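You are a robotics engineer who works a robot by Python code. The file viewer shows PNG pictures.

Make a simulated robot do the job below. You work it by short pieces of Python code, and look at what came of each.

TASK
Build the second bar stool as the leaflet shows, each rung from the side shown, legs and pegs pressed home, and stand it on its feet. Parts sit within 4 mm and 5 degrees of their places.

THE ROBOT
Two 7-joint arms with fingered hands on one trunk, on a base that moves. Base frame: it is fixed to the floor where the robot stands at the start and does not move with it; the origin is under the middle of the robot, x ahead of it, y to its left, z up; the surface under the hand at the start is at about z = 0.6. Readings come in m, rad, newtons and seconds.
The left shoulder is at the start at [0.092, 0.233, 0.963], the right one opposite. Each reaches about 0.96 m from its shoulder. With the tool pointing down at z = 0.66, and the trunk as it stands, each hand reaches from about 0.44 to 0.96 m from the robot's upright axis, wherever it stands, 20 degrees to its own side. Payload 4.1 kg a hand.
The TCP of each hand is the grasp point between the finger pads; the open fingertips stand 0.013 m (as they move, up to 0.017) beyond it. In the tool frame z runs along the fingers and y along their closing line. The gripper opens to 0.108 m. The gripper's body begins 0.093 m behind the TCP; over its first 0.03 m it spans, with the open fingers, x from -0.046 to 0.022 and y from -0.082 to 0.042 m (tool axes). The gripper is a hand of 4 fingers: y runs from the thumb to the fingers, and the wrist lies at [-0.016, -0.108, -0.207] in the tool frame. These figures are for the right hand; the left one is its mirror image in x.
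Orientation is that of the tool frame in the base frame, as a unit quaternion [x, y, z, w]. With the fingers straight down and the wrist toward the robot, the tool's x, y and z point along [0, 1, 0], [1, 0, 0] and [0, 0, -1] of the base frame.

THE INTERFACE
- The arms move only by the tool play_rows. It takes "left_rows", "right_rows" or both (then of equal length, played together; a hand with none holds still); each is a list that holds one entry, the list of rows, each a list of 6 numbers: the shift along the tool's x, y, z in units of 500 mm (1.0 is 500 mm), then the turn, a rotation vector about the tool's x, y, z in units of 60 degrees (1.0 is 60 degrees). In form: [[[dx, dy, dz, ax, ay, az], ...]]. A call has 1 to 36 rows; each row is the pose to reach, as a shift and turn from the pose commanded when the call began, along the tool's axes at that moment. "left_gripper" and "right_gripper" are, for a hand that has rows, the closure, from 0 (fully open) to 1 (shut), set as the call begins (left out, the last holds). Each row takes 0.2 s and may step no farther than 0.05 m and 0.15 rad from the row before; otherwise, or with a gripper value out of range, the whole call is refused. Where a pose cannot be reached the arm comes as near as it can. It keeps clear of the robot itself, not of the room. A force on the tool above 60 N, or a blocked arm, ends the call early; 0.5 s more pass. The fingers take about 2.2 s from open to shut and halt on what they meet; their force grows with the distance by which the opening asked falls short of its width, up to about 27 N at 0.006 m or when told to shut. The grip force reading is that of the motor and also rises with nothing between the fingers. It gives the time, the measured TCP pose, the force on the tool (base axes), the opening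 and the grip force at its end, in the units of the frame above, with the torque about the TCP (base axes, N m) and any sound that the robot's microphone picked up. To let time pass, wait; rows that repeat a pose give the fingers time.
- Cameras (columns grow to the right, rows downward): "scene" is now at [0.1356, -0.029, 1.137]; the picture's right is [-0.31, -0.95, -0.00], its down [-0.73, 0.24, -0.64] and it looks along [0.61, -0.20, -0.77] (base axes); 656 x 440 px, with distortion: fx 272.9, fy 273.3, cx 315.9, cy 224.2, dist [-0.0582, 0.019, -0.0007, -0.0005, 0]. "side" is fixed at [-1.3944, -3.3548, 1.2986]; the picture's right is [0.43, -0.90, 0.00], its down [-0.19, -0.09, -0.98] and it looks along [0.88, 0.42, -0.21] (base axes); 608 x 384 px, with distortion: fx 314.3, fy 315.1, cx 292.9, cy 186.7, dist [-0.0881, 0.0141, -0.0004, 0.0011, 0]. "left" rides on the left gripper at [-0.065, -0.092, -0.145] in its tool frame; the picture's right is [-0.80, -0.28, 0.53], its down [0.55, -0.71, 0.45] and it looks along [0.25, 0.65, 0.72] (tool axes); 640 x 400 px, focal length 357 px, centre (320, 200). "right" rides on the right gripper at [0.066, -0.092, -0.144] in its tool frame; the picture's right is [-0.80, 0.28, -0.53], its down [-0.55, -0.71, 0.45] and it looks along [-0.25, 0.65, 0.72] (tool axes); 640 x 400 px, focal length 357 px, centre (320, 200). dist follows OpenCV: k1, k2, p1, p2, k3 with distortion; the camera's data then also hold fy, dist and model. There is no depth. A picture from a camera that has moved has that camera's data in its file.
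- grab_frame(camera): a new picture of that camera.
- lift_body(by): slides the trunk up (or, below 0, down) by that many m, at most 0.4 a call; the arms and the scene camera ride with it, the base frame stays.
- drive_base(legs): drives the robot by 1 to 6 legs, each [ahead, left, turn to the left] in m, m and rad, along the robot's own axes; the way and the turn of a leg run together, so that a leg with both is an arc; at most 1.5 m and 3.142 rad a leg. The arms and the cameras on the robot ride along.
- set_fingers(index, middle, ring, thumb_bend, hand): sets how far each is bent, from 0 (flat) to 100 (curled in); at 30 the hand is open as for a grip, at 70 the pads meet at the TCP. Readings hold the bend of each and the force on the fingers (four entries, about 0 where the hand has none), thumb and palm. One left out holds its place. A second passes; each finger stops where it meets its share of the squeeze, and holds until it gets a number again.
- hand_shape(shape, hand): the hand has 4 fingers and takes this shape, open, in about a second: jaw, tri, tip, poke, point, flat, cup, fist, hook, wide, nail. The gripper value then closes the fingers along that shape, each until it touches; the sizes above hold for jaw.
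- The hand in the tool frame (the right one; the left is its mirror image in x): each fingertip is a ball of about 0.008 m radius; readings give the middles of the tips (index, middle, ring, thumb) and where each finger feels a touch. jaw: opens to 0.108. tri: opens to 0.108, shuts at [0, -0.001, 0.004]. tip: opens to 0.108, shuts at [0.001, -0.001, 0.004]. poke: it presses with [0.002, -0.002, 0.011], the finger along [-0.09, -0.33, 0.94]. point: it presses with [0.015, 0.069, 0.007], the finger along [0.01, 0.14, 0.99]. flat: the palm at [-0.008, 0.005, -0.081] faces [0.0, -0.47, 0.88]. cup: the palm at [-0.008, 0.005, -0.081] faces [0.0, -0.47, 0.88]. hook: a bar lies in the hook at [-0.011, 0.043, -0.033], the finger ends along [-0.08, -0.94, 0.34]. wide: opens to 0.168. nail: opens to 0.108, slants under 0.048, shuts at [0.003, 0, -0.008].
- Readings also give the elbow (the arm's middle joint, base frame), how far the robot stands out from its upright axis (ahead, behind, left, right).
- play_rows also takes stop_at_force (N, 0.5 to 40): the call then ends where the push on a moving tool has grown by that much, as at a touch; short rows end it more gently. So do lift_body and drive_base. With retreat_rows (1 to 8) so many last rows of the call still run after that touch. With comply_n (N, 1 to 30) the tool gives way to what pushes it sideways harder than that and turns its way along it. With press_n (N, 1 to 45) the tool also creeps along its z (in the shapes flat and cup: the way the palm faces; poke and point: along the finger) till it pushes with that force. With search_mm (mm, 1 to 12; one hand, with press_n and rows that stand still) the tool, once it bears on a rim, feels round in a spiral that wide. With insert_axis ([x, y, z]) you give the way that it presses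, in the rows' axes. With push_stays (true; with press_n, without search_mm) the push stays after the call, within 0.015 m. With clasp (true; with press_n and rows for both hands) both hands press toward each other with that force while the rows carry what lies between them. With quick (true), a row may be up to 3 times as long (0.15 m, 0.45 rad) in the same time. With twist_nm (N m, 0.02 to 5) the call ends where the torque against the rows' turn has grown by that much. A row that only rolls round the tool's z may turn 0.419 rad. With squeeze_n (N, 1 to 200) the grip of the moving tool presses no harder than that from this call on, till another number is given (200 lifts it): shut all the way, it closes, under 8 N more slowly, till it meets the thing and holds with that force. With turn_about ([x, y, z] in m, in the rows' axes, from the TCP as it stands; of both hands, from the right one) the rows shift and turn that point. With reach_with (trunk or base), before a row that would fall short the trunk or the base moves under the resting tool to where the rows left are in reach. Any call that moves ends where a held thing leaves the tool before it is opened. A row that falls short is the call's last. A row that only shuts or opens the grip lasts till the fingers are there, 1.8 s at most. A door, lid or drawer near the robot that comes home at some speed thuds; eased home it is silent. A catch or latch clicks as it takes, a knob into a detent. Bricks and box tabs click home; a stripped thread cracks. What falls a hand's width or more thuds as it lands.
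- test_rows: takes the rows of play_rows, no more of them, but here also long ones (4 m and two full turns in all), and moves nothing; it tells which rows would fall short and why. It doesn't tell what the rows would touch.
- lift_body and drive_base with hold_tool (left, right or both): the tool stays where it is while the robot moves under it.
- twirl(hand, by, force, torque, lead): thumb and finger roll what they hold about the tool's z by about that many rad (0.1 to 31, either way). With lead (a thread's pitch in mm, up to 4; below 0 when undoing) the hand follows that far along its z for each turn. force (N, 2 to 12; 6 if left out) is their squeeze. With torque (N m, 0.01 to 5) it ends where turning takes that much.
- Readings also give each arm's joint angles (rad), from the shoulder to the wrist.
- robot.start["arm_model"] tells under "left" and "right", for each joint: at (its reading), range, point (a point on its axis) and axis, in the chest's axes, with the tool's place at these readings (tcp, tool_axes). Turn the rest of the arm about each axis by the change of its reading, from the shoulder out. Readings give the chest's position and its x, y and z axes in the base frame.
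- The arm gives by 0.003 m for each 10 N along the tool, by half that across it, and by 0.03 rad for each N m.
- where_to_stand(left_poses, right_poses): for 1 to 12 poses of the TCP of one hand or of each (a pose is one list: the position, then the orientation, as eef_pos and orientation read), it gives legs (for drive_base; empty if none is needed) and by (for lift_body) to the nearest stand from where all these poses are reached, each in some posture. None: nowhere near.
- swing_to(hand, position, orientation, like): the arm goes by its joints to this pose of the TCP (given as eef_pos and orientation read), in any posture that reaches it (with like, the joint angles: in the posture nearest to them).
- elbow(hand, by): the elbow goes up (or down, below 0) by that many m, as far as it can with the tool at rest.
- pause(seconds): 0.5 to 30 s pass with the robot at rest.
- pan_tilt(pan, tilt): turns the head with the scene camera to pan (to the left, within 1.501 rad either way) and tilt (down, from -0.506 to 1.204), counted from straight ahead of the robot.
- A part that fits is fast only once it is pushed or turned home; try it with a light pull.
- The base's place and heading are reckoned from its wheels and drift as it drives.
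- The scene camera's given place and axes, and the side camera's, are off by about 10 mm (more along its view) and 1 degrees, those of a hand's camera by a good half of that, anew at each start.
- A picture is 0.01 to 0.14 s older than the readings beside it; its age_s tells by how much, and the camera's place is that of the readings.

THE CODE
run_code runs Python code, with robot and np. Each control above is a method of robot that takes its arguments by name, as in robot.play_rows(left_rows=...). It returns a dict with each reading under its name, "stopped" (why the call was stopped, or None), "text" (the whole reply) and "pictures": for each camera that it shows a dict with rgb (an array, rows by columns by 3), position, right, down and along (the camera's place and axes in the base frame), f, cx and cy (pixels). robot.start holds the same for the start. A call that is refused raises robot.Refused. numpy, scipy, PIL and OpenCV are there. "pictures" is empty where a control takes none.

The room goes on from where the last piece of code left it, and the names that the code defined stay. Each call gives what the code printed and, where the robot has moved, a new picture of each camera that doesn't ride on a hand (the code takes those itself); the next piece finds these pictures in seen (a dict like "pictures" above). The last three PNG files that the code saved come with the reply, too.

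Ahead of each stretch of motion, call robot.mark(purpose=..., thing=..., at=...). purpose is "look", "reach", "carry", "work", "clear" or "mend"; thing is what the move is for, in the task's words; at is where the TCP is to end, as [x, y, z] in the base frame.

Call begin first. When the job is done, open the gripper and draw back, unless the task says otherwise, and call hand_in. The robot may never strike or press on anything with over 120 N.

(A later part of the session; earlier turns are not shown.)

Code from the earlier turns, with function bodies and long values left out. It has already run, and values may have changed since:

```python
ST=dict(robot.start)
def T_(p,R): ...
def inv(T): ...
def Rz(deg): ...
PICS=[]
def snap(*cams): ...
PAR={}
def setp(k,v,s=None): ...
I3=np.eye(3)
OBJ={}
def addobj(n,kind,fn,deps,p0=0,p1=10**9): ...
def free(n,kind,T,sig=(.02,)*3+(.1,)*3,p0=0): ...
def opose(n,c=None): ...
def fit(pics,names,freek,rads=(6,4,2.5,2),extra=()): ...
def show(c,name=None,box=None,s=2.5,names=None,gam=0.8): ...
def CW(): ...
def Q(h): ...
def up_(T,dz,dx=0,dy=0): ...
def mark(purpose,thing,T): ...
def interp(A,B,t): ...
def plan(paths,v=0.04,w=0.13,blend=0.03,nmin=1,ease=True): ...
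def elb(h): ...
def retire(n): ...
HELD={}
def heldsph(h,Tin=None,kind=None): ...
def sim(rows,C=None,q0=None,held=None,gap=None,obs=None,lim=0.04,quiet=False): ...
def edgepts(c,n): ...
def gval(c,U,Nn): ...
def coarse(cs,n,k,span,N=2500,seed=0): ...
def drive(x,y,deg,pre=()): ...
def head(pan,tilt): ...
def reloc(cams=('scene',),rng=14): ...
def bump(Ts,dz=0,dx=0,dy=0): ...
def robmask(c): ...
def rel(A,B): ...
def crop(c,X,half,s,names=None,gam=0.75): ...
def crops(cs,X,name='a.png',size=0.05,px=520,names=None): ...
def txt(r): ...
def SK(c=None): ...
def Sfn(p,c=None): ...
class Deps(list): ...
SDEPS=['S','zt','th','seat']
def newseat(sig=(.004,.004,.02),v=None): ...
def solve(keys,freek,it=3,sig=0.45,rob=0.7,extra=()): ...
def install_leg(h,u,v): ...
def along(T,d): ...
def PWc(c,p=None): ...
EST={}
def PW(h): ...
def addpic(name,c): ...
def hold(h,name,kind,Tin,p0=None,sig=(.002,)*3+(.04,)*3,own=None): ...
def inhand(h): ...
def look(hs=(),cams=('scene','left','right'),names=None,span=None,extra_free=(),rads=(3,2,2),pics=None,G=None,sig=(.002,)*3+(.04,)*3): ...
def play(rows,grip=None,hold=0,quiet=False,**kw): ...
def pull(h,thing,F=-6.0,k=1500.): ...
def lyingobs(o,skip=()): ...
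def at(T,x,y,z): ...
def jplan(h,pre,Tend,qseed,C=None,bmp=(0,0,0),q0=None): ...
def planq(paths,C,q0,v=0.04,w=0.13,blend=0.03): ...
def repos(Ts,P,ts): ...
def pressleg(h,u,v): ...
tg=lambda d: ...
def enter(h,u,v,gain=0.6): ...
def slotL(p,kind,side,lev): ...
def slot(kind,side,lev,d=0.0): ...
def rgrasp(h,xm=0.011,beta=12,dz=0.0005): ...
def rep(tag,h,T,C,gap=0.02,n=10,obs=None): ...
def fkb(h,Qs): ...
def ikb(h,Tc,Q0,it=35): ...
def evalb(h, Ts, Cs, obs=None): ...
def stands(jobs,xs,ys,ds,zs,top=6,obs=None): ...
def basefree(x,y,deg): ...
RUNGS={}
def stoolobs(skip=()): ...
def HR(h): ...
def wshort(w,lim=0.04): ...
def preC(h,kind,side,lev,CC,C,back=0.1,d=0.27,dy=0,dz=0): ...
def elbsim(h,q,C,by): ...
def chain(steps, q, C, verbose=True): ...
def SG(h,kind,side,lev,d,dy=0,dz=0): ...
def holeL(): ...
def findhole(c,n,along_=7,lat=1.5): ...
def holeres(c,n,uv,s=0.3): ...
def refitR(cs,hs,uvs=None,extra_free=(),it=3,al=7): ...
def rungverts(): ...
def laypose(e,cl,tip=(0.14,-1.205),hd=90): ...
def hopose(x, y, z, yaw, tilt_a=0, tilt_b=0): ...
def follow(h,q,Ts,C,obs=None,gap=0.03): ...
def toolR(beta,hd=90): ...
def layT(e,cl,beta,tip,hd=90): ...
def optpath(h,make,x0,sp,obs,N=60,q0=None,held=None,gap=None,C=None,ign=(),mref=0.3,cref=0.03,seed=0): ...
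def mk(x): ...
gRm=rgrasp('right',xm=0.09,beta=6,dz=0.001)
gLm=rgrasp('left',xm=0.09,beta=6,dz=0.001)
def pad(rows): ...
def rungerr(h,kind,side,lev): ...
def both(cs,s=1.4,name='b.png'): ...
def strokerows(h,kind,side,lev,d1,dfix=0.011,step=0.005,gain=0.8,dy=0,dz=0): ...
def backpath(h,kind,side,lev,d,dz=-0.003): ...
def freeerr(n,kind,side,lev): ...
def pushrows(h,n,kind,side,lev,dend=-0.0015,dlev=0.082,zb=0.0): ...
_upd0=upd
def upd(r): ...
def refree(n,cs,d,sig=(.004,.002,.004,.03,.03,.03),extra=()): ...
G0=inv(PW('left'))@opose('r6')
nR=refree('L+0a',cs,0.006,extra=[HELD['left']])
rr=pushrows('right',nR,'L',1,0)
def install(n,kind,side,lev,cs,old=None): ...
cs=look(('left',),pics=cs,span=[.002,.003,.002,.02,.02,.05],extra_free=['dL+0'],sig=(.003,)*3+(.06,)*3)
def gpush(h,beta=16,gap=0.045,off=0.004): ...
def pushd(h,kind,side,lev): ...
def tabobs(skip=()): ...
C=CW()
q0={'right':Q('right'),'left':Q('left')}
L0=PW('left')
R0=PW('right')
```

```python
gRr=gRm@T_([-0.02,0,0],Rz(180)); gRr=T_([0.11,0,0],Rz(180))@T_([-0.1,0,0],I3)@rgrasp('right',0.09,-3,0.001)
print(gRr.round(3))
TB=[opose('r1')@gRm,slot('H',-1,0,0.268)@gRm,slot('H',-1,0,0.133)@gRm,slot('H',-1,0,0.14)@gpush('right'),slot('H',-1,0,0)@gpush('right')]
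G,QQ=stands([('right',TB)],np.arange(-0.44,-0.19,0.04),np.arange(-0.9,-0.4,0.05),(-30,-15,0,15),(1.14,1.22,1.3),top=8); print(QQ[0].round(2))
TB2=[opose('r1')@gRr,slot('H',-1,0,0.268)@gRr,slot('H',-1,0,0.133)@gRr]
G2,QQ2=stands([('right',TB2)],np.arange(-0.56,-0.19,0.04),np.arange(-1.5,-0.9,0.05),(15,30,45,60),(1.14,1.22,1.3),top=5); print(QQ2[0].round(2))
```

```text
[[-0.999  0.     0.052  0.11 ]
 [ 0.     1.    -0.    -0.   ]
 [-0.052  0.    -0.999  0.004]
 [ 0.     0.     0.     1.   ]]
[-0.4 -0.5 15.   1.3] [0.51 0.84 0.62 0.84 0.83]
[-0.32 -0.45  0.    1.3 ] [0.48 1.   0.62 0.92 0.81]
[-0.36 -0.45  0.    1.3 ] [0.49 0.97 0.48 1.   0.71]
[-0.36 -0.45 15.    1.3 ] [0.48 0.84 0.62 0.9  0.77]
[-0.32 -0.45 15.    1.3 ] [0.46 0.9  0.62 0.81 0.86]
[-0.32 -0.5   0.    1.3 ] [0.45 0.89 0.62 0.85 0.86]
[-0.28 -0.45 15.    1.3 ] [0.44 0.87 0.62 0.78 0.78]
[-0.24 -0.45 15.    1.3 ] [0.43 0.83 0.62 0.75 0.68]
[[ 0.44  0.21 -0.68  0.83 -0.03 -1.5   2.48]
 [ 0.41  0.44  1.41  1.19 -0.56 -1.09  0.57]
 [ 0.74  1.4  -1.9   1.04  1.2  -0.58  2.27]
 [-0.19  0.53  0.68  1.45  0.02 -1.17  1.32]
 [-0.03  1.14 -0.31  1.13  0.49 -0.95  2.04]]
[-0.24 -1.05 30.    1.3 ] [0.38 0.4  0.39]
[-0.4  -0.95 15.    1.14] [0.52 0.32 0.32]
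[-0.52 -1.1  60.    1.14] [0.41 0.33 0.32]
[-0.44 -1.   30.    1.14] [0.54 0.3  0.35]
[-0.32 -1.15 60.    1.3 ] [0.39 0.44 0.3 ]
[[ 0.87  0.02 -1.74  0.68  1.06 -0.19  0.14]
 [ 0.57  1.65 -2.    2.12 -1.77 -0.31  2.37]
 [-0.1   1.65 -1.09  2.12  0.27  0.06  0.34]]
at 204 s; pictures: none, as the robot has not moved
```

```python
TB=[opose('r1')@gLm,slot('H',1,0,0.268)@gLm,slot('H',1,0,0.133)@gLm,slot('H',1,0,0.14)@gpush('left'),slot('H',1,0,0)@gpush('left')]
G,QQ=stands([('left',TB)],np.arange(-0.44,-0.19,0.04),np.arange(-1.4,-0.9,0.05),(-15,0,15,30),(1.14,1.22,1.3),top=8); print(QQ[0].round(2))
G,QQ=stands([('left',TB[1:])],np.arange(-0.44,-0.19,0.04),np.arange(-1.4,-0.9,0.05),(-15,0,15,30),(1.14,1.22,1.3),top=5)
side=-1
for dz in (0.08,0.12):
  for eb in (0,0.05):
    print('== dz',dz,'elbow',eb); Cz=up_(C,dz)
    Lpre=SG('left','H',side,0,0.268); Lm=at(interp(L0,Lpre,0.3),0.03,-1.25,0.76)
    steps=[('ret',{'right':[up_(R0,0.02,0,-0.12)]},{},0.045,tabobs()),('C',Cz),('elb','left',eb),('carry',{'left':[Lm,Lpre]},{'left':heldsph('left')},0.045,tabobs()),
       ('stroke',{'left':[SG('left','H',side,0,0.133)]},{},0.02,tabobs()),
       ('back',{'left':[slot('H',side,0,0.14)@gpush('left')]},{},0.045,tabobs()),
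       ('push',{'left':[slot('H',side,0,0.0)@gpush('left')]},{},0.045,tabobs())]
    chain(steps,q0,C)
```

```text
[ -0.28  -1.   -15.     1.3 ] [0.58 0.41 0.31 0.32 0.36]
[ -0.28  -1.   -15.     1.22] [0.36 0.45 0.31 0.4  0.45]
[ -0.32  -1.1  -15.     1.3 ] [0.71 0.38 0.31 0.32 0.35]
[ -0.24  -1.05 -15.     1.3 ] [0.62 0.4  0.3  0.35 0.34]
[ -0.28  -1.05 -15.     1.22] [0.41 0.3  0.36 0.35 0.4 ]
[ -0.24  -1.   -15.     1.22] [0.36 0.4  0.3  0.35 0.46]
[ -0.32  -1.05 -15.     1.22] [0.42 0.36 0.3  0.4  0.36]
[ -0.32  -1.05 -15.     1.3 ] [0.65 0.42 0.28 0.39 0.44]
[[-0.04  0.18 -0.14  1.29 -0.46 -1.43  2.12]
 [ 1.65  0.01 -2.11  1.92  1.73 -1.26 -2.32]
 [ 1.68  0.09 -2.22  1.67  1.8  -1.22 -2.69]
 [ 1.59 -0.08 -2.09  1.85  1.64 -1.41 -2.15]
 [ 1.64  0.01 -2.2   1.63  1.68 -1.31 -2.5 ]]
[ -0.28  -1.   -15.     1.22] [0.45 0.31 0.4  0.45]
[ -0.28  -1.   -15.     1.3 ] [0.41 0.31 0.32 0.36]
[ -0.32  -1.1  -15.     1.3 ] [0.38 0.31 0.32 0.35]
[ -0.28  -1.05 -15.     1.22] [0.3  0.36 0.35 0.4 ]
[ -0.24  -1.05 -15.     1.3 ] [0.4  0.3  0.35 0.34]
== dz 0.08 elbow 0
ret 5 r m0.46 e0.000 [0.61, 0.73, -1.07, 1.91, 0.18, -1.55, 2.07] 
      {'r:L+1-1': (0.029, 0), 'r:L-1-1': (0.019, 14), 'r:L+0': (0.016, 0)}
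elb left [ 0.24  0.66 -0.82  1.69  0.76 -0.73 -0.04] [-0.35 -1.3   1.  ]
carry 13 l m0.41 e0.000 [0.02, 0.01, -0.49, 1.9, -0.53, -1.56, 1.14] 
      {'l:held-L-1-1': (0.015, 17), 'l:body': (0.021, 20)}
stroke 5 l m0.27 e0.000 [0.3, -0.13, -0.49, 1.51, -0.54, -1.53, 1.27] 
      {'l:body': (-0.02, 21), 'l:L-1-1': (0.013, 0)}
back 6 l m0.28 e0.000 [-0.11, -0.01, -0.53, 1.95, -0.61, -1.41, 1.31] 
      {'l:L-1-1': (0.028, 0), 'l:body': (-0.022, 21)}
push 6 l m0.23 e0.000 [0.18, -0.17, -0.52, 1.56, -0.64, -1.41, 1.44] 
      {'l:body': (-0.037, 21), 'l:L-1-1': (0.011, 0)}
== dz 0.08 elbow 0.05
ret 5 r m0.46 e0.000 [0.61, 0.73, -1.07, 1.91, 0.18, -1.55, 2.07] 
      {'r:L+1-1': (0.029, 0), 'r:L-1-1': (0.019, 14), 'r:L+0': (0.016, 0)}
elb left [ 0.41  0.8  -1.15  1.68  0.68 -0.52  0.28] [-0.34 -1.24  1.05]
carry 13 l m0.34 e0.000 [0.11, 0.23, -0.68, 1.94, -0.37, -1.67, 1.39] 
      {'l:held-L-1-1': (0.015, 17)}
stroke 5 l m0.34 e0.000 [0.38, 0.05, -0.69, 1.55, -0.34, -1.63, 1.47] 
      {'l:body': (0.026, 20), 'l:L-1-1': (0.013, 0)}
back 6 l m0.37 e0.000 [-0.01, 0.21, -0.72, 1.98, -0.48, -1.54, 1.56] 
      {'l:L-1-1': (0.028, 0), 'l:body': (0.029, 20)}
push 6 l m0.42 e0.000 [0.27, 0.01, -0.72, 1.6, -0.46, -1.53, 1.64] 
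      {'l:body': (0.015, 20), 'l:L-1-1': (0.011, 0)}
== dz 0.12 elbow 0
ret 5 r m0.46 e0.000 [0.61, 0.73, -1.07, 1.91, 0.18, -1.55, 2.07] 
      {'r:L+1-1': (0.029, 0), 'r:L-1-1': (0.019, 14), 'r:L+0': (0.016, 0)}
elb left [ 0.24  0.66 -0.82  1.69  0.76 -0.73 -0.04] [-0.35 -1.3   1.04]
carry 13 l m0.33 e0.000 [-0.04, -0.07, -0.42, 1.8, -0.59, -1.4, 1.11] 
      {'l:held-L-1-1': (0.015, 17), 'l:body': (0.003, 21)}
stroke 5 l m0.21 e0.000 [0.26, -0.2, -0.42, 1.4, -0.63, -1.39, 1.26] 
      {'l:body': (-0.04, 21), 'l:L-1-1': (0.013, 0)}
back 6 l m0.22 e0.000 [-0.17, -0.09, -0.46, 1.84, -0.66, -1.25, 1.29] 
      {'l:L-1-1': (0.028, 0), 'l:body': (-0.041, 21)}
push 6 l m0.17 e0.000 [0.14, -0.23, -0.44, 1.45, -0.72, -1.26, 1.44] 
      {'l:body': (-0.049, 21), 'l:L-1-1': (0.011, 0)}
== dz 0.12 elbow 0.05
ret 5 r m0.46 e0.000 [0.61, 0.73, -1.07, 1.91, 0.18, -1.55, 2.07] 
      {'r:L+1-1': (0.029, 0), 'r:L-1-1': (0.019, 14), 'r:L+0': (0.016, 0)}
elb left [ 0.41  0.8  -1.15  1.68  0.68 -0.52  0.28] [-0.34 -1.24  1.09]
carry 13 l m0.48 e0.000 [0.04, 0.15, -0.62, 1.83, -0.44, -1.52, 1.35] 
      {'l:held-L-1-1': (0.015, 17)}
stroke 5 l m0.38 e0.000 [0.33, -0.02, -0.63, 1.44, -0.43, -1.5, 1.44] 
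      {'l:body': (0.009, 20), 'l:L-1-1': (0.013, 0)}
back 6 l m0.40 e0.000 [-0.07, 0.14, -0.65, 1.86, -0.54, -1.39, 1.53] 
      {'l:L-1-1': (0.028, 0), 'l:body': (0.012, 20)}
push 6 l m0.35 e0.000 [0.22, -0.05, -0.65, 1.49, -0.55, -1.39, 1.62] 
      {'l:body': (-0.003, 21), 'l:L-1-1': (0.011, 0)}
at 204 s; pictures: none, as the robot has not moved
```

```python
Lpre=SG('left','H',1,0,0.268); Lm=at(interp(L0,Lpre,0.25),0.04,-1.17,0.73)
mark('carry','rung',Lpre); r=upd(robot.elbow(hand='left',by=0.07)); EST.pop('left',None)
L0=PW('left'); R0=PW('right'); Rp=up_(opose('r5b')@gRm,0.06)
rows=plan({'left':[up_(L0,0.04),Lm,Lpre],'right':[up_(R0,0.0,0,-0.09),at(interp(R0,Rp,0.5),0.25,-1.43,0.73),Rp]},v=0.035,w=0.11)
q,w,e,m=sim(rows,obs=tabobs())
if min(v[0] for k,v in w.items() if 'table' not in k and 'r:L+0' not in k)>0.01:
    r=play(rows)
    cs=look(('left',),span=[.001,.001,.001,.02,.02,.02],extra_free=['r5b']); print(rel(inv(gLm),inhand('left'))); rungerr('left','H',1,0)
    both(cs); show(cs[0],'a.png',box=(150,150,410,330),s=5)
```

```text
sim left 17 rows err 0.0001 margin 0.42 [ 0.5   0.74 -0.74  1.87  0.25 -1.58  1.58] elb [-0.3  -1.22  0.98]
  sim right 17 rows err 0.0002 margin 0.18 [ 0.65  0.   -1.38  1.34  0.06 -1.77  2.26] elb [ 0.18 -1.66  0.92]
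    {'l:held-table': (0.012, 17, 0), 'l:held-r5b': (0.038, 17, 0), 'l:r5b': (0.036, 5, 0), 'r:L+1-1': (0.025, 0, 0), 'r:L-1-1': (0.018, 14, 0), 'r:L+0': (0.011, 0, 0), 'l:held-L-1+1': (0.015, 17, 16), 'r:body': (0.033, 20, 16)}
t 210.2 stopped: None base [-0.0136, -1.3403, 0.638] chest z 1.2209
  left [0.3293, -0.7213, 0.8247] F [0.2, 0.5, -0.7] M [0.02, -0.01, 0.0] gap 0.0103 grip 27.1 ff [13.9, 7.4, 3.9, 0.0, 24.9, 0.1] q [0.503, 0.742, -0.745, 1.878, 0.258, -1.588, 1.592]
  right [0.3561, -0.9676, 0.6773] F [-0.2, 0.4, -0.3] M [0.02, -0.02, 0.01] gap 0.0458 grip 0.1 ff [0.0, 0.1, 0.0, 0.0, 0.0, 0.0] q [0.644, 0.014, -1.374, 1.365, 0.052, -1.778, 2.257]
  err left [-1.2 -1.2  1.5  3.9 -3.6  1.2]
  err right [-0.5  1.9 -1.6 -1.3 -2.3 -0.3]
[]
pics [(134, 'scene'), (135, 'left'), (136, 'right')]
median resid 0.24 px 1847
  inhand left change [ -0.1  -1.2  -0.4  31.9 -12.9  71.2] sd [0.3 0.1 0.1 9.5 4.  2.6]
  pic d [array([ 0.4,  0.1,  0.2,  0.4,  0.7, -0.3]), array([1.4, 0.3, 0.7, 2.8, 0.8, 0.1]), array([-1. , -0.9, -0.7,  1. ,  0.3,  0.1])]
[-0.01 -4.89 -1.45 -0.42 -0.53  0.66]
  d 266.0 tip(x,y,z) [-14.7 -12.7   0.9] head(y,z) [ 6.7 -2.2] rot [-1.58 -0.65 -4.41]
at 210 s; pictures: scene, side, b.png, a.png
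```

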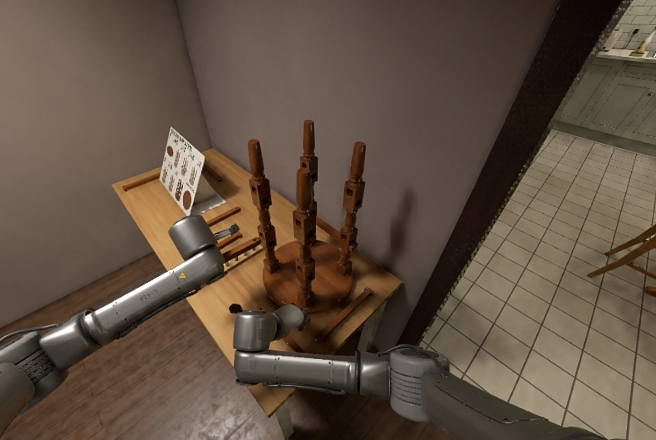

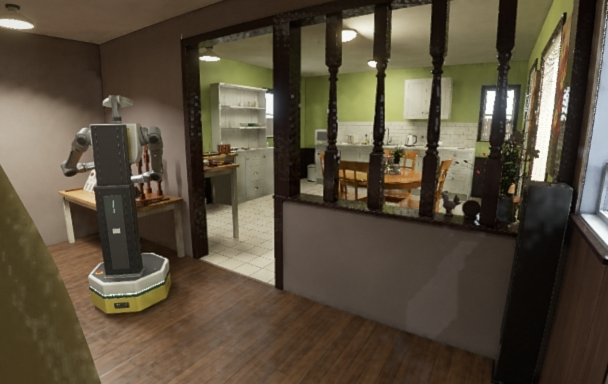

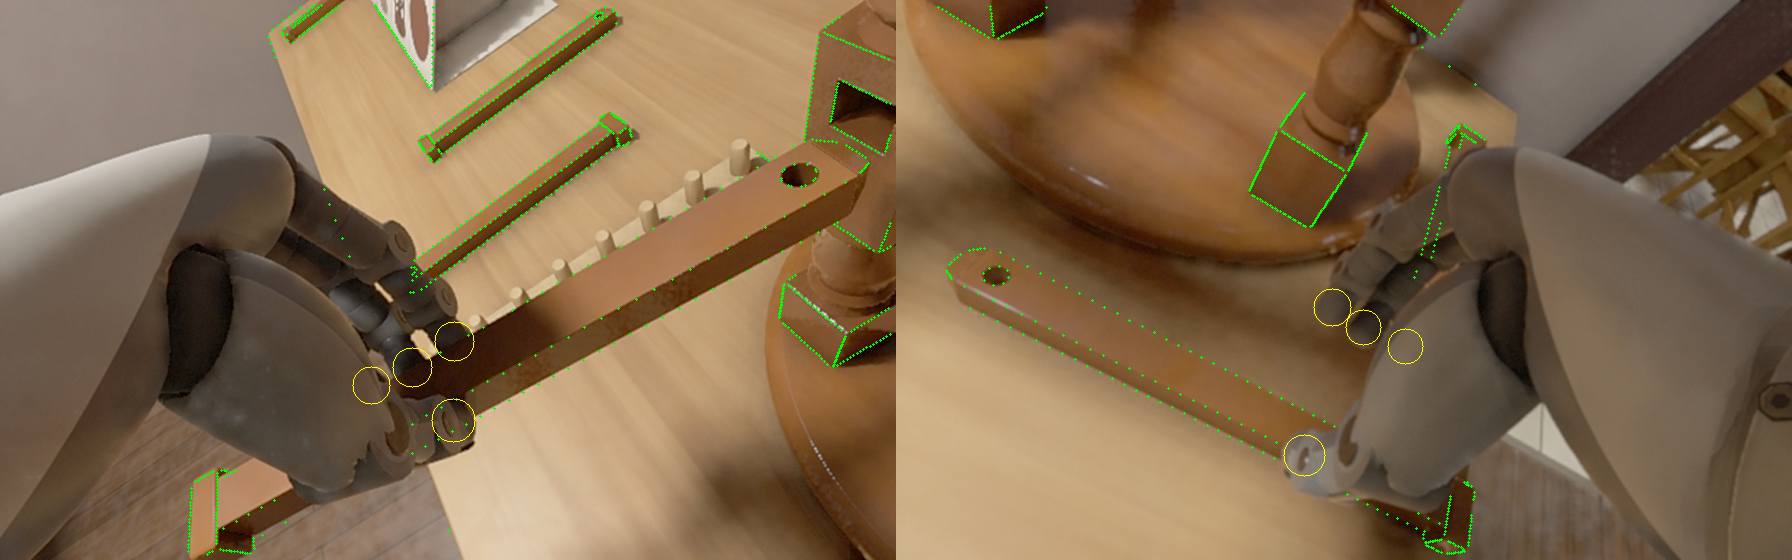

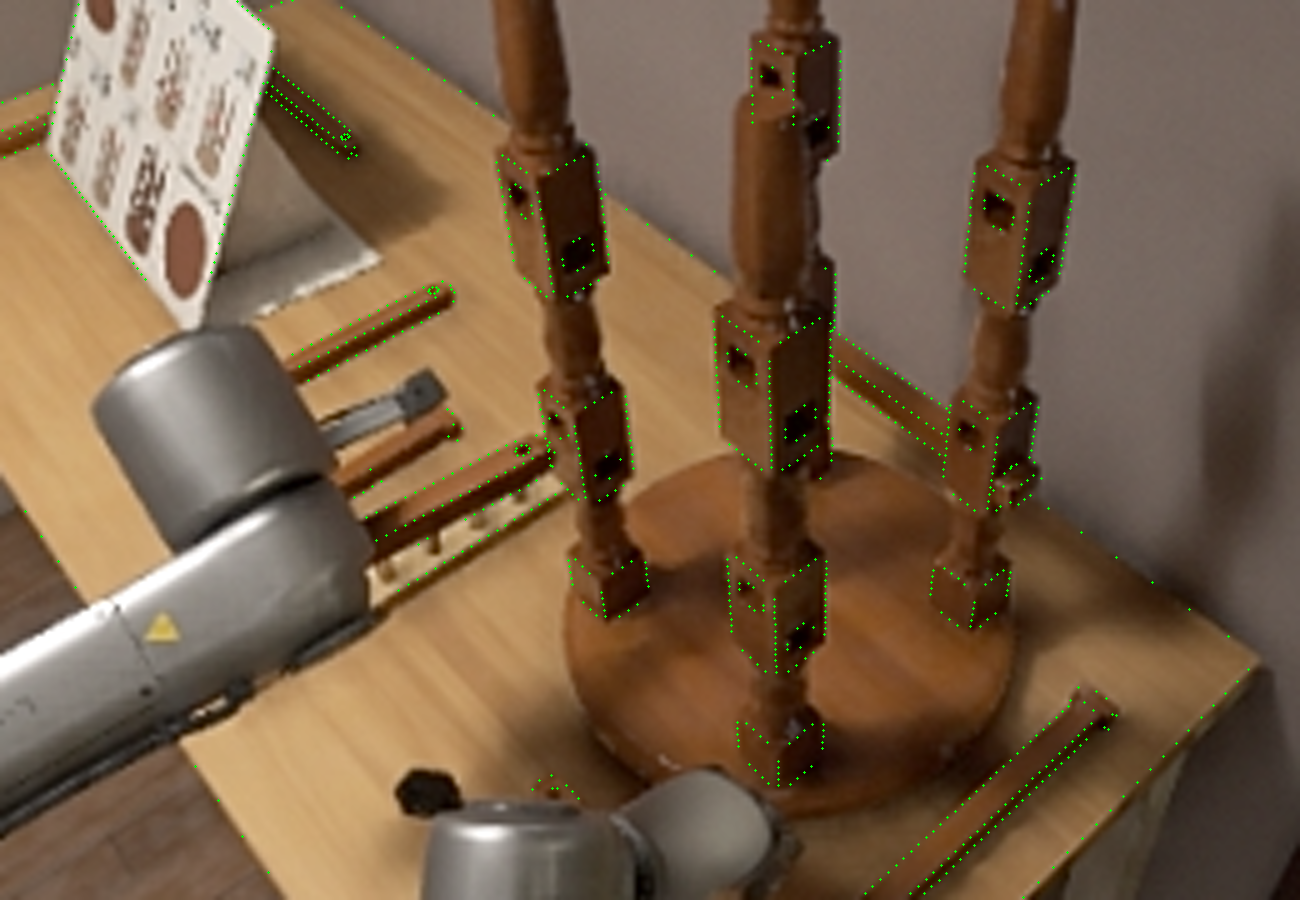

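```python
Lp=SG('left','H',1,0,0.260); TgR=opose('r5b')@gRm
rows=plan({'left':[Lp],'right':[TgR]},v=0.025); sim(rows,obs=tabobs())
mark('carry','rung',Lp); r=play(rows)
cs=look(('left',),span=[.001,.001,.001,.02,.02,.02],extra_free=['r5b']); print(rel(inv(gLm),inhand('left'))); rungerr('left','H',1,0); print('right off',rel(opose('r5b')@gRm,PW('right')))
both(cs)
```

```text
sim left 4 rows err 0.0001 margin 0.36 [ 0.53  0.7  -0.77  1.84  0.21 -1.65  1.65] elb [-0.28 -1.22  0.97]
  sim right 4 rows err 0.0002 margin 0.27 [ 0.62 -0.04 -1.43  1.14  0.05 -1.6   2.31] elb [ 0.16 -1.65  0.91]
    {'l:held-L-1+1': (0.007, 17, 3), 'r:seat': (0.016, 4, 3), 'r:r5b': (0.008, 1, 2), 'r:body': (0.02, 20, 3), 'r:r7': (0.022, 5, 3), 'r:table': (0.03, 5, 3)}
t 211.4 stopped: None base [-0.0136, -1.3403, 0.638] chest z 1.2212
  left [0.3353, -0.7215, 0.8244] F [-0.3, -0.4, -0.4] M [-0.01, 0.02, -0.02] gap 0.0104 grip 27.2 ff [14.4, 6.9, 4.1, 0.0, 25.4, 0.0] q [0.524, 0.703, -0.763, 1.848, 0.206, -1.649, 1.646]
  right [0.3577, -0.9639, 0.6157] F [0.0, -0.3, 0.1] M [-0.02, -0.01, 0.01] gap 0.0458 grip 0.2 ff [0.0, 0.0, 0.0, 0.1, 0.0, 0.0] q [0.665, -0.03, -1.491, 1.154, 0.117, -1.609, 2.356]
  err left [ 0.8 -0.7  1.4 -2.7 -1.9  1.1]
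  err right [-1.5 -1.8  0.   2.8 -0.5 -1.8]
[]
pics [(137, 'scene'), (138, 'left'), (139, 'right')]
median resid 0.24 px 1805
  inhand left change [  0.2   0.6  -0.    8.9  22.2 -32.7] sd [0.4 0.1 0.1 8.3 4.1 2.7]
  pic d [array([ 0.4,  0.2,  0.3,  0.4,  0.8, -0.2]), array([ 1. , -0.4, -0.1,  2.1,  1.6, -1.9]), array([-0.2,  0.1, -0. , -1.6,  1. ,  0. ])]
[-0.17 -7.47  0.82 -1.1   0.74  2.48]
  d 260.6 tip(x,y,z) [-8.7  5.9 -3.2] head(y,z) [-1.7  1.8] rot [-0.51  1.13  1.75]
right off [ 1.81 -0.21  0.21  0.03 -0.09  0.06]
at 211 s; pictures: scene, side, b.png
```

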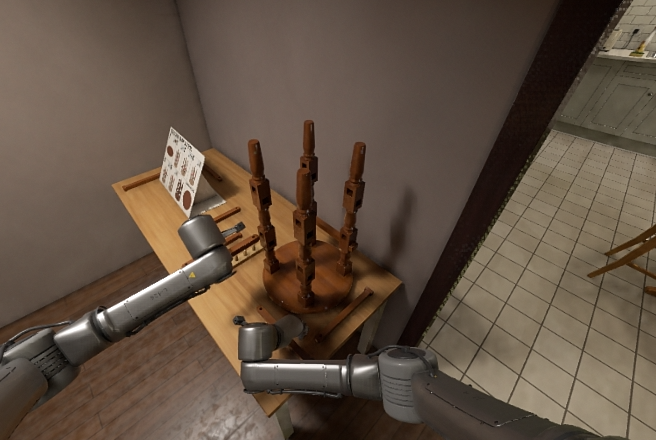

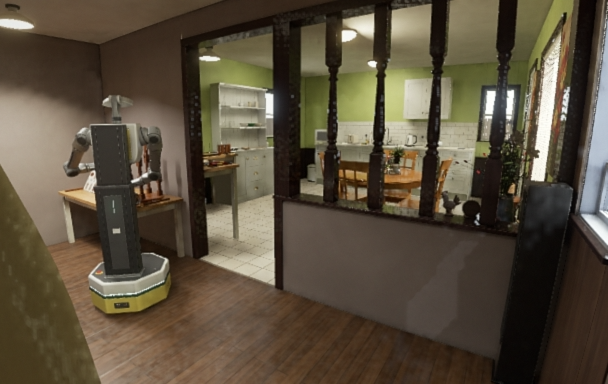

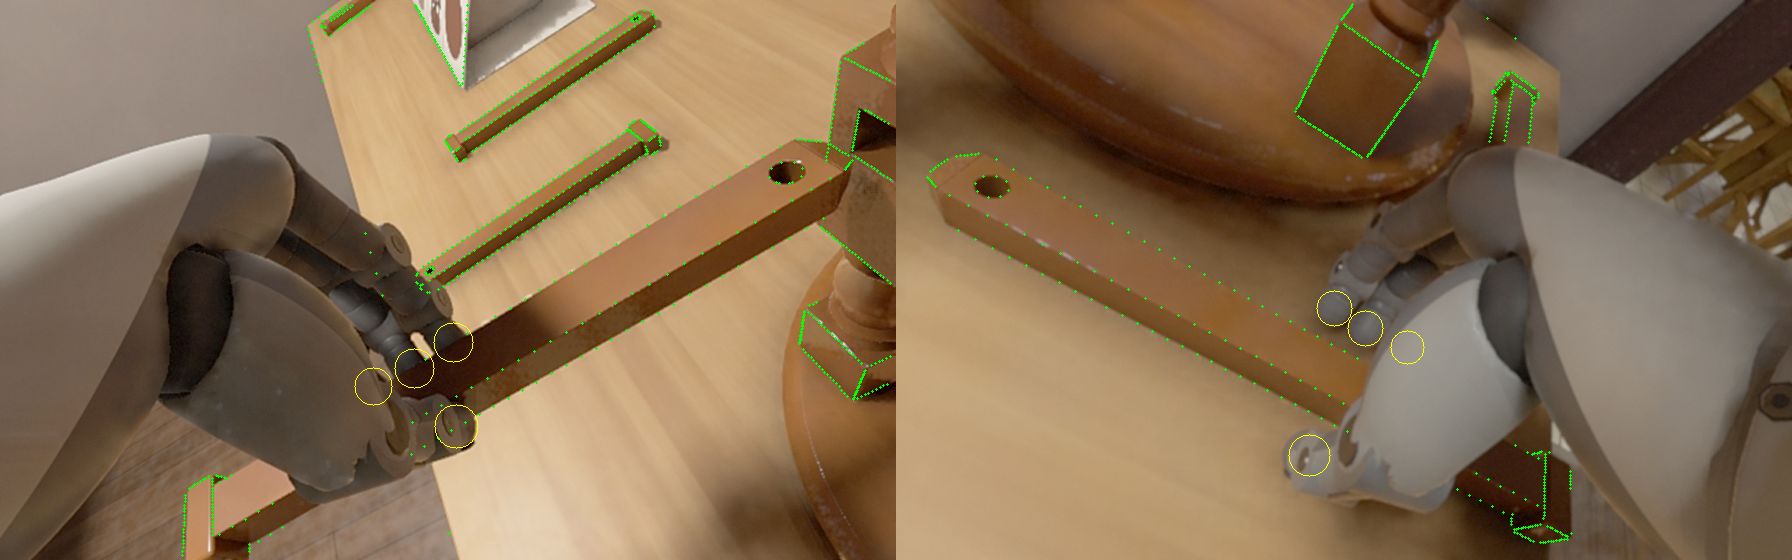

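```python
rr=strokerows('left','H',1,0,0.133,dfix=0.005,gain=0.75)
mark('work','rung into the legs',rr[-1]); r=play({'left':rr},stop_at_force=5)
cs=look(('left',),span=[.001,.001,.001,.02,.02,.02]); print(rel(inv(gLm),inhand('left'))); A=rungerr('left','H',1,0)
both(cs)
```

```text
t 217.6 stopped: None base [-0.0136, -1.3403, 0.638] chest z 1.2204
  left [0.4601, -0.7419, 0.8257] F [0.2, 2.0, 0.3] M [-0.05, -0.02, 0.09] gap 0.0112 grip 27.2 ff [17.4, 6.5, 3.7, 0.1, 26.4, 0.0] q [0.747, 0.48, -0.84, 1.496, 0.202, -1.585, 1.649]
  err left [  1.6  -0.2   0.1   7.   -1.  -10.9]
[]
pics [(140, 'scene'), (141, 'left'), (142, 'right')]
median resid 0.22 px 1605
  inhand left change [ -0.6  -0.3   0.1 -10.  -30.5  22. ] sd [0.3 0.1 0.1 7.2 3.3 2.2]
  pic d [array([ 0.4,  0.3,  0.3,  0.5,  0.8, -0.2]), array([-0.2,  0.7, -0.3,  1.5,  3.3,  0.6]), array([ 0.8, -0. , -0.9, -0.1,  0.7,  0.1])]
[ 0.49 -5.61 -2.32 -0.43 -1.01  1.27]
  d 133.6 tip(x,y,z) [118.3  -0.8   2.9] head(y,z) [ 0.1 -3.4] rot [ 0.18 -1.43 -0.21]
at 218 s; pictures: scene, side, b.png
```

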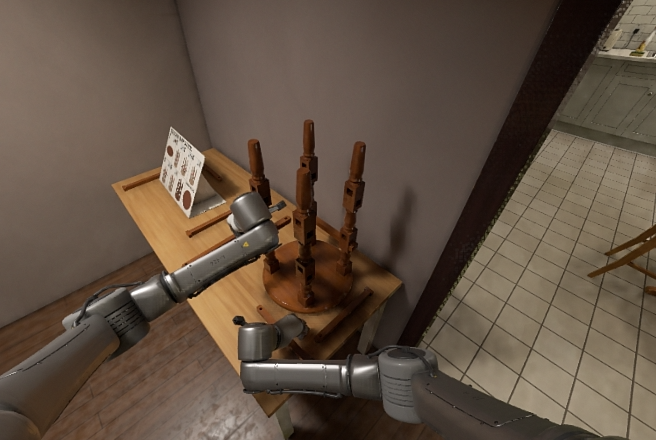

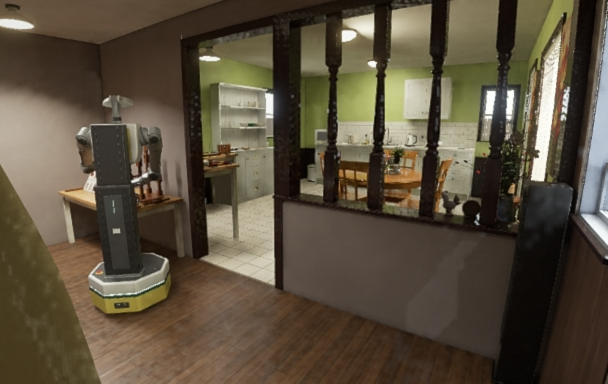

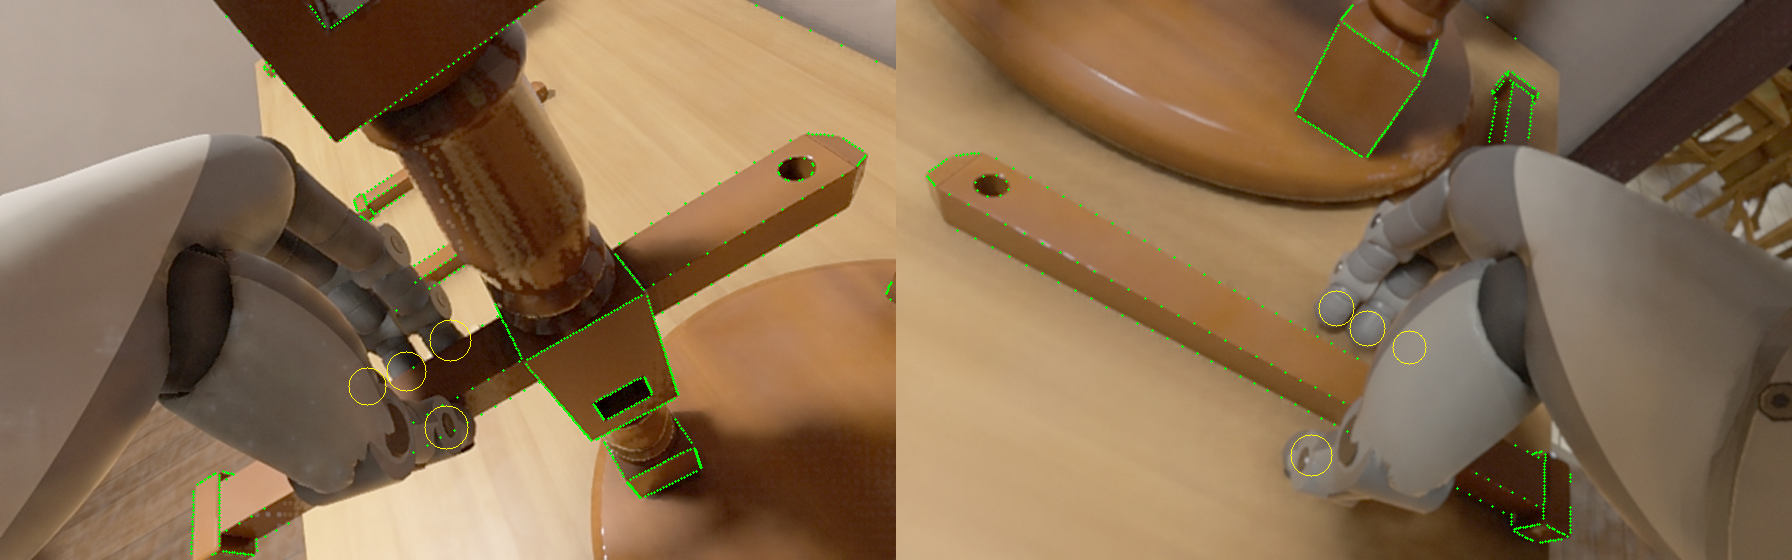

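```python
def backrows(h,kind,side,lev,dz=-0.006):
    A0=inv(slot(kind,side,lev))@PW(h)@inhand(h); S=slot(kind,side,lev,-A0[0,3]); T0=PW(h); A=S@T_([-0.006,0,dz],I3)@gpush(h)
    def cen(T): T=T.copy(); T[:3,3]-=S[:3,1]*((T[:3,3]-S[:3,3])@S[:3,1]); return T
    B=cen(A); B0=cen(interp(T0,B,0.15))
    return [T0,T0,interp(T0,cen(T0),0.5)]+plan({h:[B0,B,A]},v=0.03,blend=0.008)[h]
def release_back(h,kind,side,lev,other=None,ogrip=None):
    rr=backrows(h,kind,side,lev); n=kind+'%+d_%d'%(side,lev); Hw=PW(h)@inhand(h); rows={h:rr}; g={h:0.58}
    if other: rows.update(other); rows=pad(rows)
    if ogrip: g.update(ogrip)
    sim(rows,obs=tabobs(),held={k:heldsph(k) for k in HELD if k!=h},gap={h:0.045})
    OBJ[HELD[h]]['p1']=len(PICS); HELD.pop(h); free(n,'rung',Hw,sig=(.004,.002,.004,.03,.03,.03),p0=len(PICS))
    mark('work','rung into the legs',rr[-1]); r=play(rows,g); return n
def seefree(h,n,kind,side,lev,cs,extra=()):
    coarse([c for c in cs if c['cam']==h],n,n,[.003,.001,.003,.01,.02,.01],1200); sd=fit(cs,None,[n]+list(extra),(3,2,2)); A=freeerr(n,kind,side,lev); print('  finger',pushd(h,kind,side,lev)); return A
def take(h,n,G=None):
    G0=inv(PW(h))@opose(n) if G is None else G; retire(n); hold(h,n,'rung',G0)
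nL=release_back('left','H',1,0,other={'right':[PW('right')]},ogrip={'right':1.0}); print(ST.get('right_touch'))
take('right','r5b'); cs=snap('scene','left','right'); seefree('left',nL,'H',1,0,cs)
both(cs)
```

```text
sim left 10 rows err 0.0001 margin 0.43 [ 0.38  0.71 -0.73  1.96  0.11 -1.53  1.76] elb [-0.33 -1.25  0.95]
  sim right 10 rows err 0.0000 margin 0.37 [ 0.67 -0.03 -1.49  1.15  0.12 -1.61  2.35] elb [ 0.17 -1.64  0.92]
    {'l:L-1+1': (0.017, 0, 2), 'l:L-1-1': (0.034, 31, 0), 'r:table': (0.029, 5, 0), 'r:seat': (0.016, 4, 0), 'r:r7': (0.024, 5, 0), 'r:r5b': (0.008, 2, 0), 'r:body': (0.027, 20, 0)}
t 222.1 stopped: None base [-0.0136, -1.3403, 0.638] chest z 1.2212
  left [0.3215, -0.7502, 0.815] F [0.3, -1.3, 0.4] M [-0.02, -0.01, 0.01] gap 0.0445 grip 0.1 ff [0.0, 0.1, 0.1, 0.0, 0.0, 0.1] q [0.379, 0.721, -0.73, 1.967, 0.112, -1.52, 1.759]
  right [0.3563, -0.9649, 0.6151] F [0.1, -0.6, 0.8] M [0.04, -0.01, -0.03] gap 0.0127 grip 27.5 ff [13.6, 8.8, 2.9, 0.0, 25.3, 0.0] q [0.665, -0.031, -1.491, 1.148, 0.117, -1.607, 2.354]
  err left [ 0.4 -0.4 -0.3 -2.  -5.6  6.1]
  err right [-0.5  1.3  0.6 -0.7 -0.3 -3.2]
[]
[[0.0073, 0.0094, 0.0035], [-0.0088, 0.0076, 0.0039], [-0.0293, 0.0064, -0.0003], [-0.001, -0.012, 0.0031]]
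pics [(143, 'scene'), (144, 'left'), (145, 'right')]
median resid 0.20 px 1861
  d 132.9 tip(x,y,z) [119.    0.4   2.6] head(y,z) [ 0.8 -5.7] rot [ 0.55 -1.89 -0.08]
  finger (np.float64(0.1396), array([ 0.0035, -0.0052]))
at 222 s; pictures: scene, side, b.png
```

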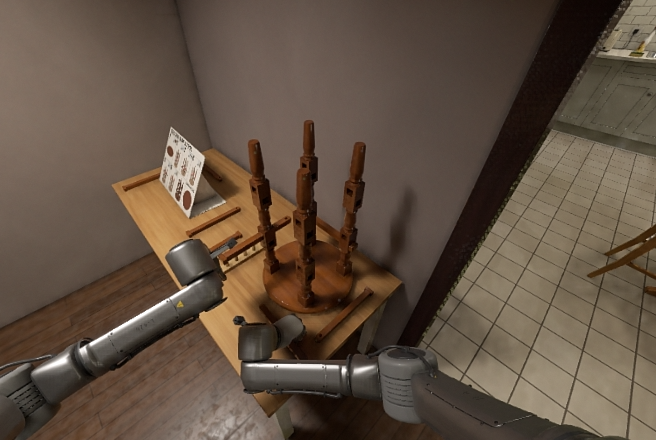

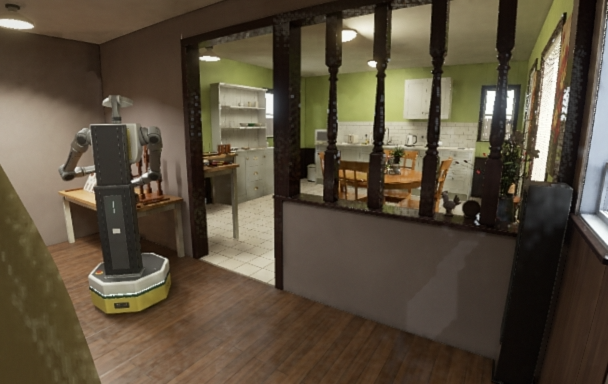

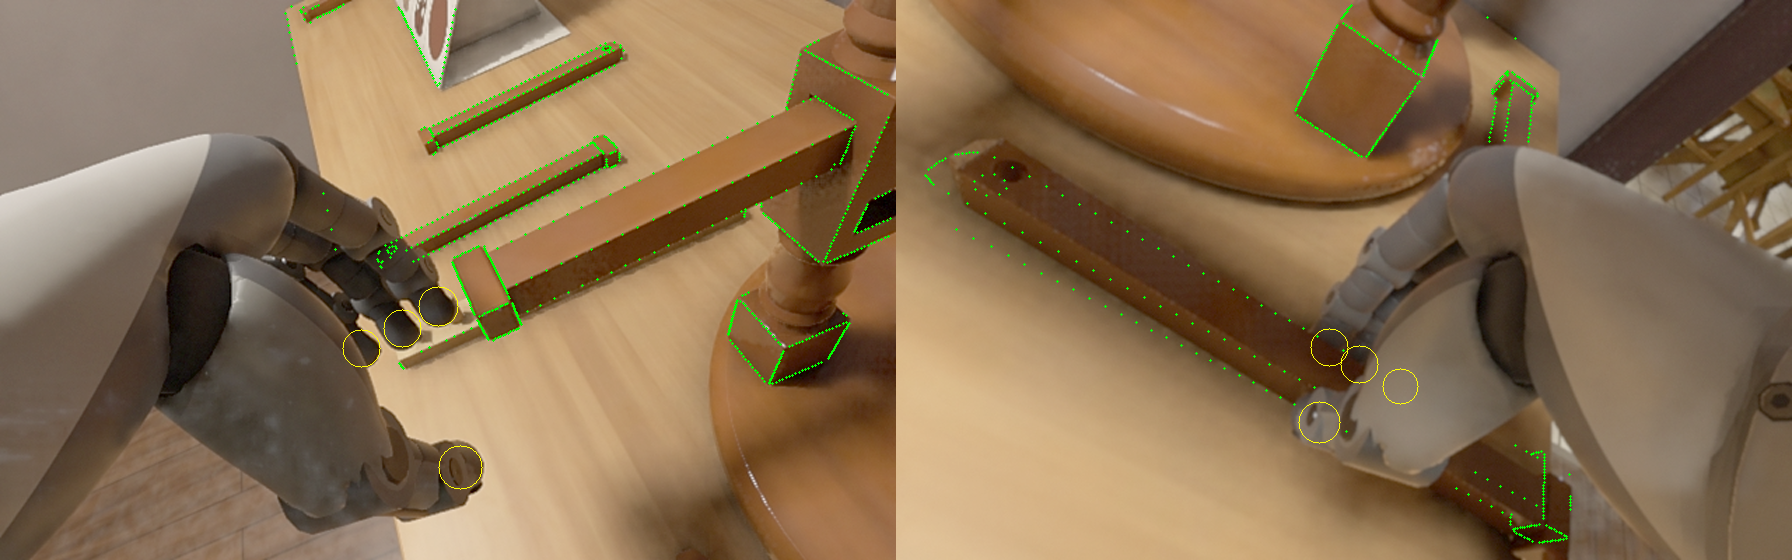

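```python
def pushhome(h,n,kind,side,lev,name,F=7,extra=()):
    rr=pushrows(h,n,kind,side,lev,dend=-0.0015); mark('work','rung home',rr[-1]); r=play({h:rr},stop_at_force=F)
    print(ST.get(h+'_touch'),pushd(h,kind,side,lev)); cs=snap('scene','left','right')
    if not r['stopped'] or pushd(h,kind,side,lev)[0]<0.003:
        install(name,kind,side,lev,cs,n); fit(cs,None,['d'+name]+list(extra),(3,2,2)); print('  flush (mm)',(PAR['d'+name]*1000).round(1))
    both(cs); return cs
cs=pushhome('left',nL,'H',1,0,'H+0',extra=[HELD['right']])
show(cs[0],'a.png',box=(180,150,440,330),s=5)
```

```text
t 228.8 stopped: None base [-0.0136, -1.3403, 0.638] chest z 1.2214
  left [0.4605, -0.769, 0.8204] F [-3.5, 0.8, -0.2] M [-0.02, 0.04, 0.1] gap 0.0454 grip 0.0 ff [3.5, 0.0, 0.1, 0.1, 0.1, 0.1] q [0.654, 0.478, -0.817, 1.602, 0.122, -1.515, 1.768]
  err left [ 1.1 -3.3  0.2  1.8 -3.1 -3.4]
[]
[[-0.0132, 0.0303, 0.0098], None, None, None] (np.float64(0.0005), array([ 0.005 , -0.0006]))
pics [(146, 'scene'), (147, 'left'), (148, 'right')]
median resid 0.22 px 1682
  flush (mm) [ 0.1  0.9 -0.9]
at 229 s; pictures: scene, side, b.png, a.png
```

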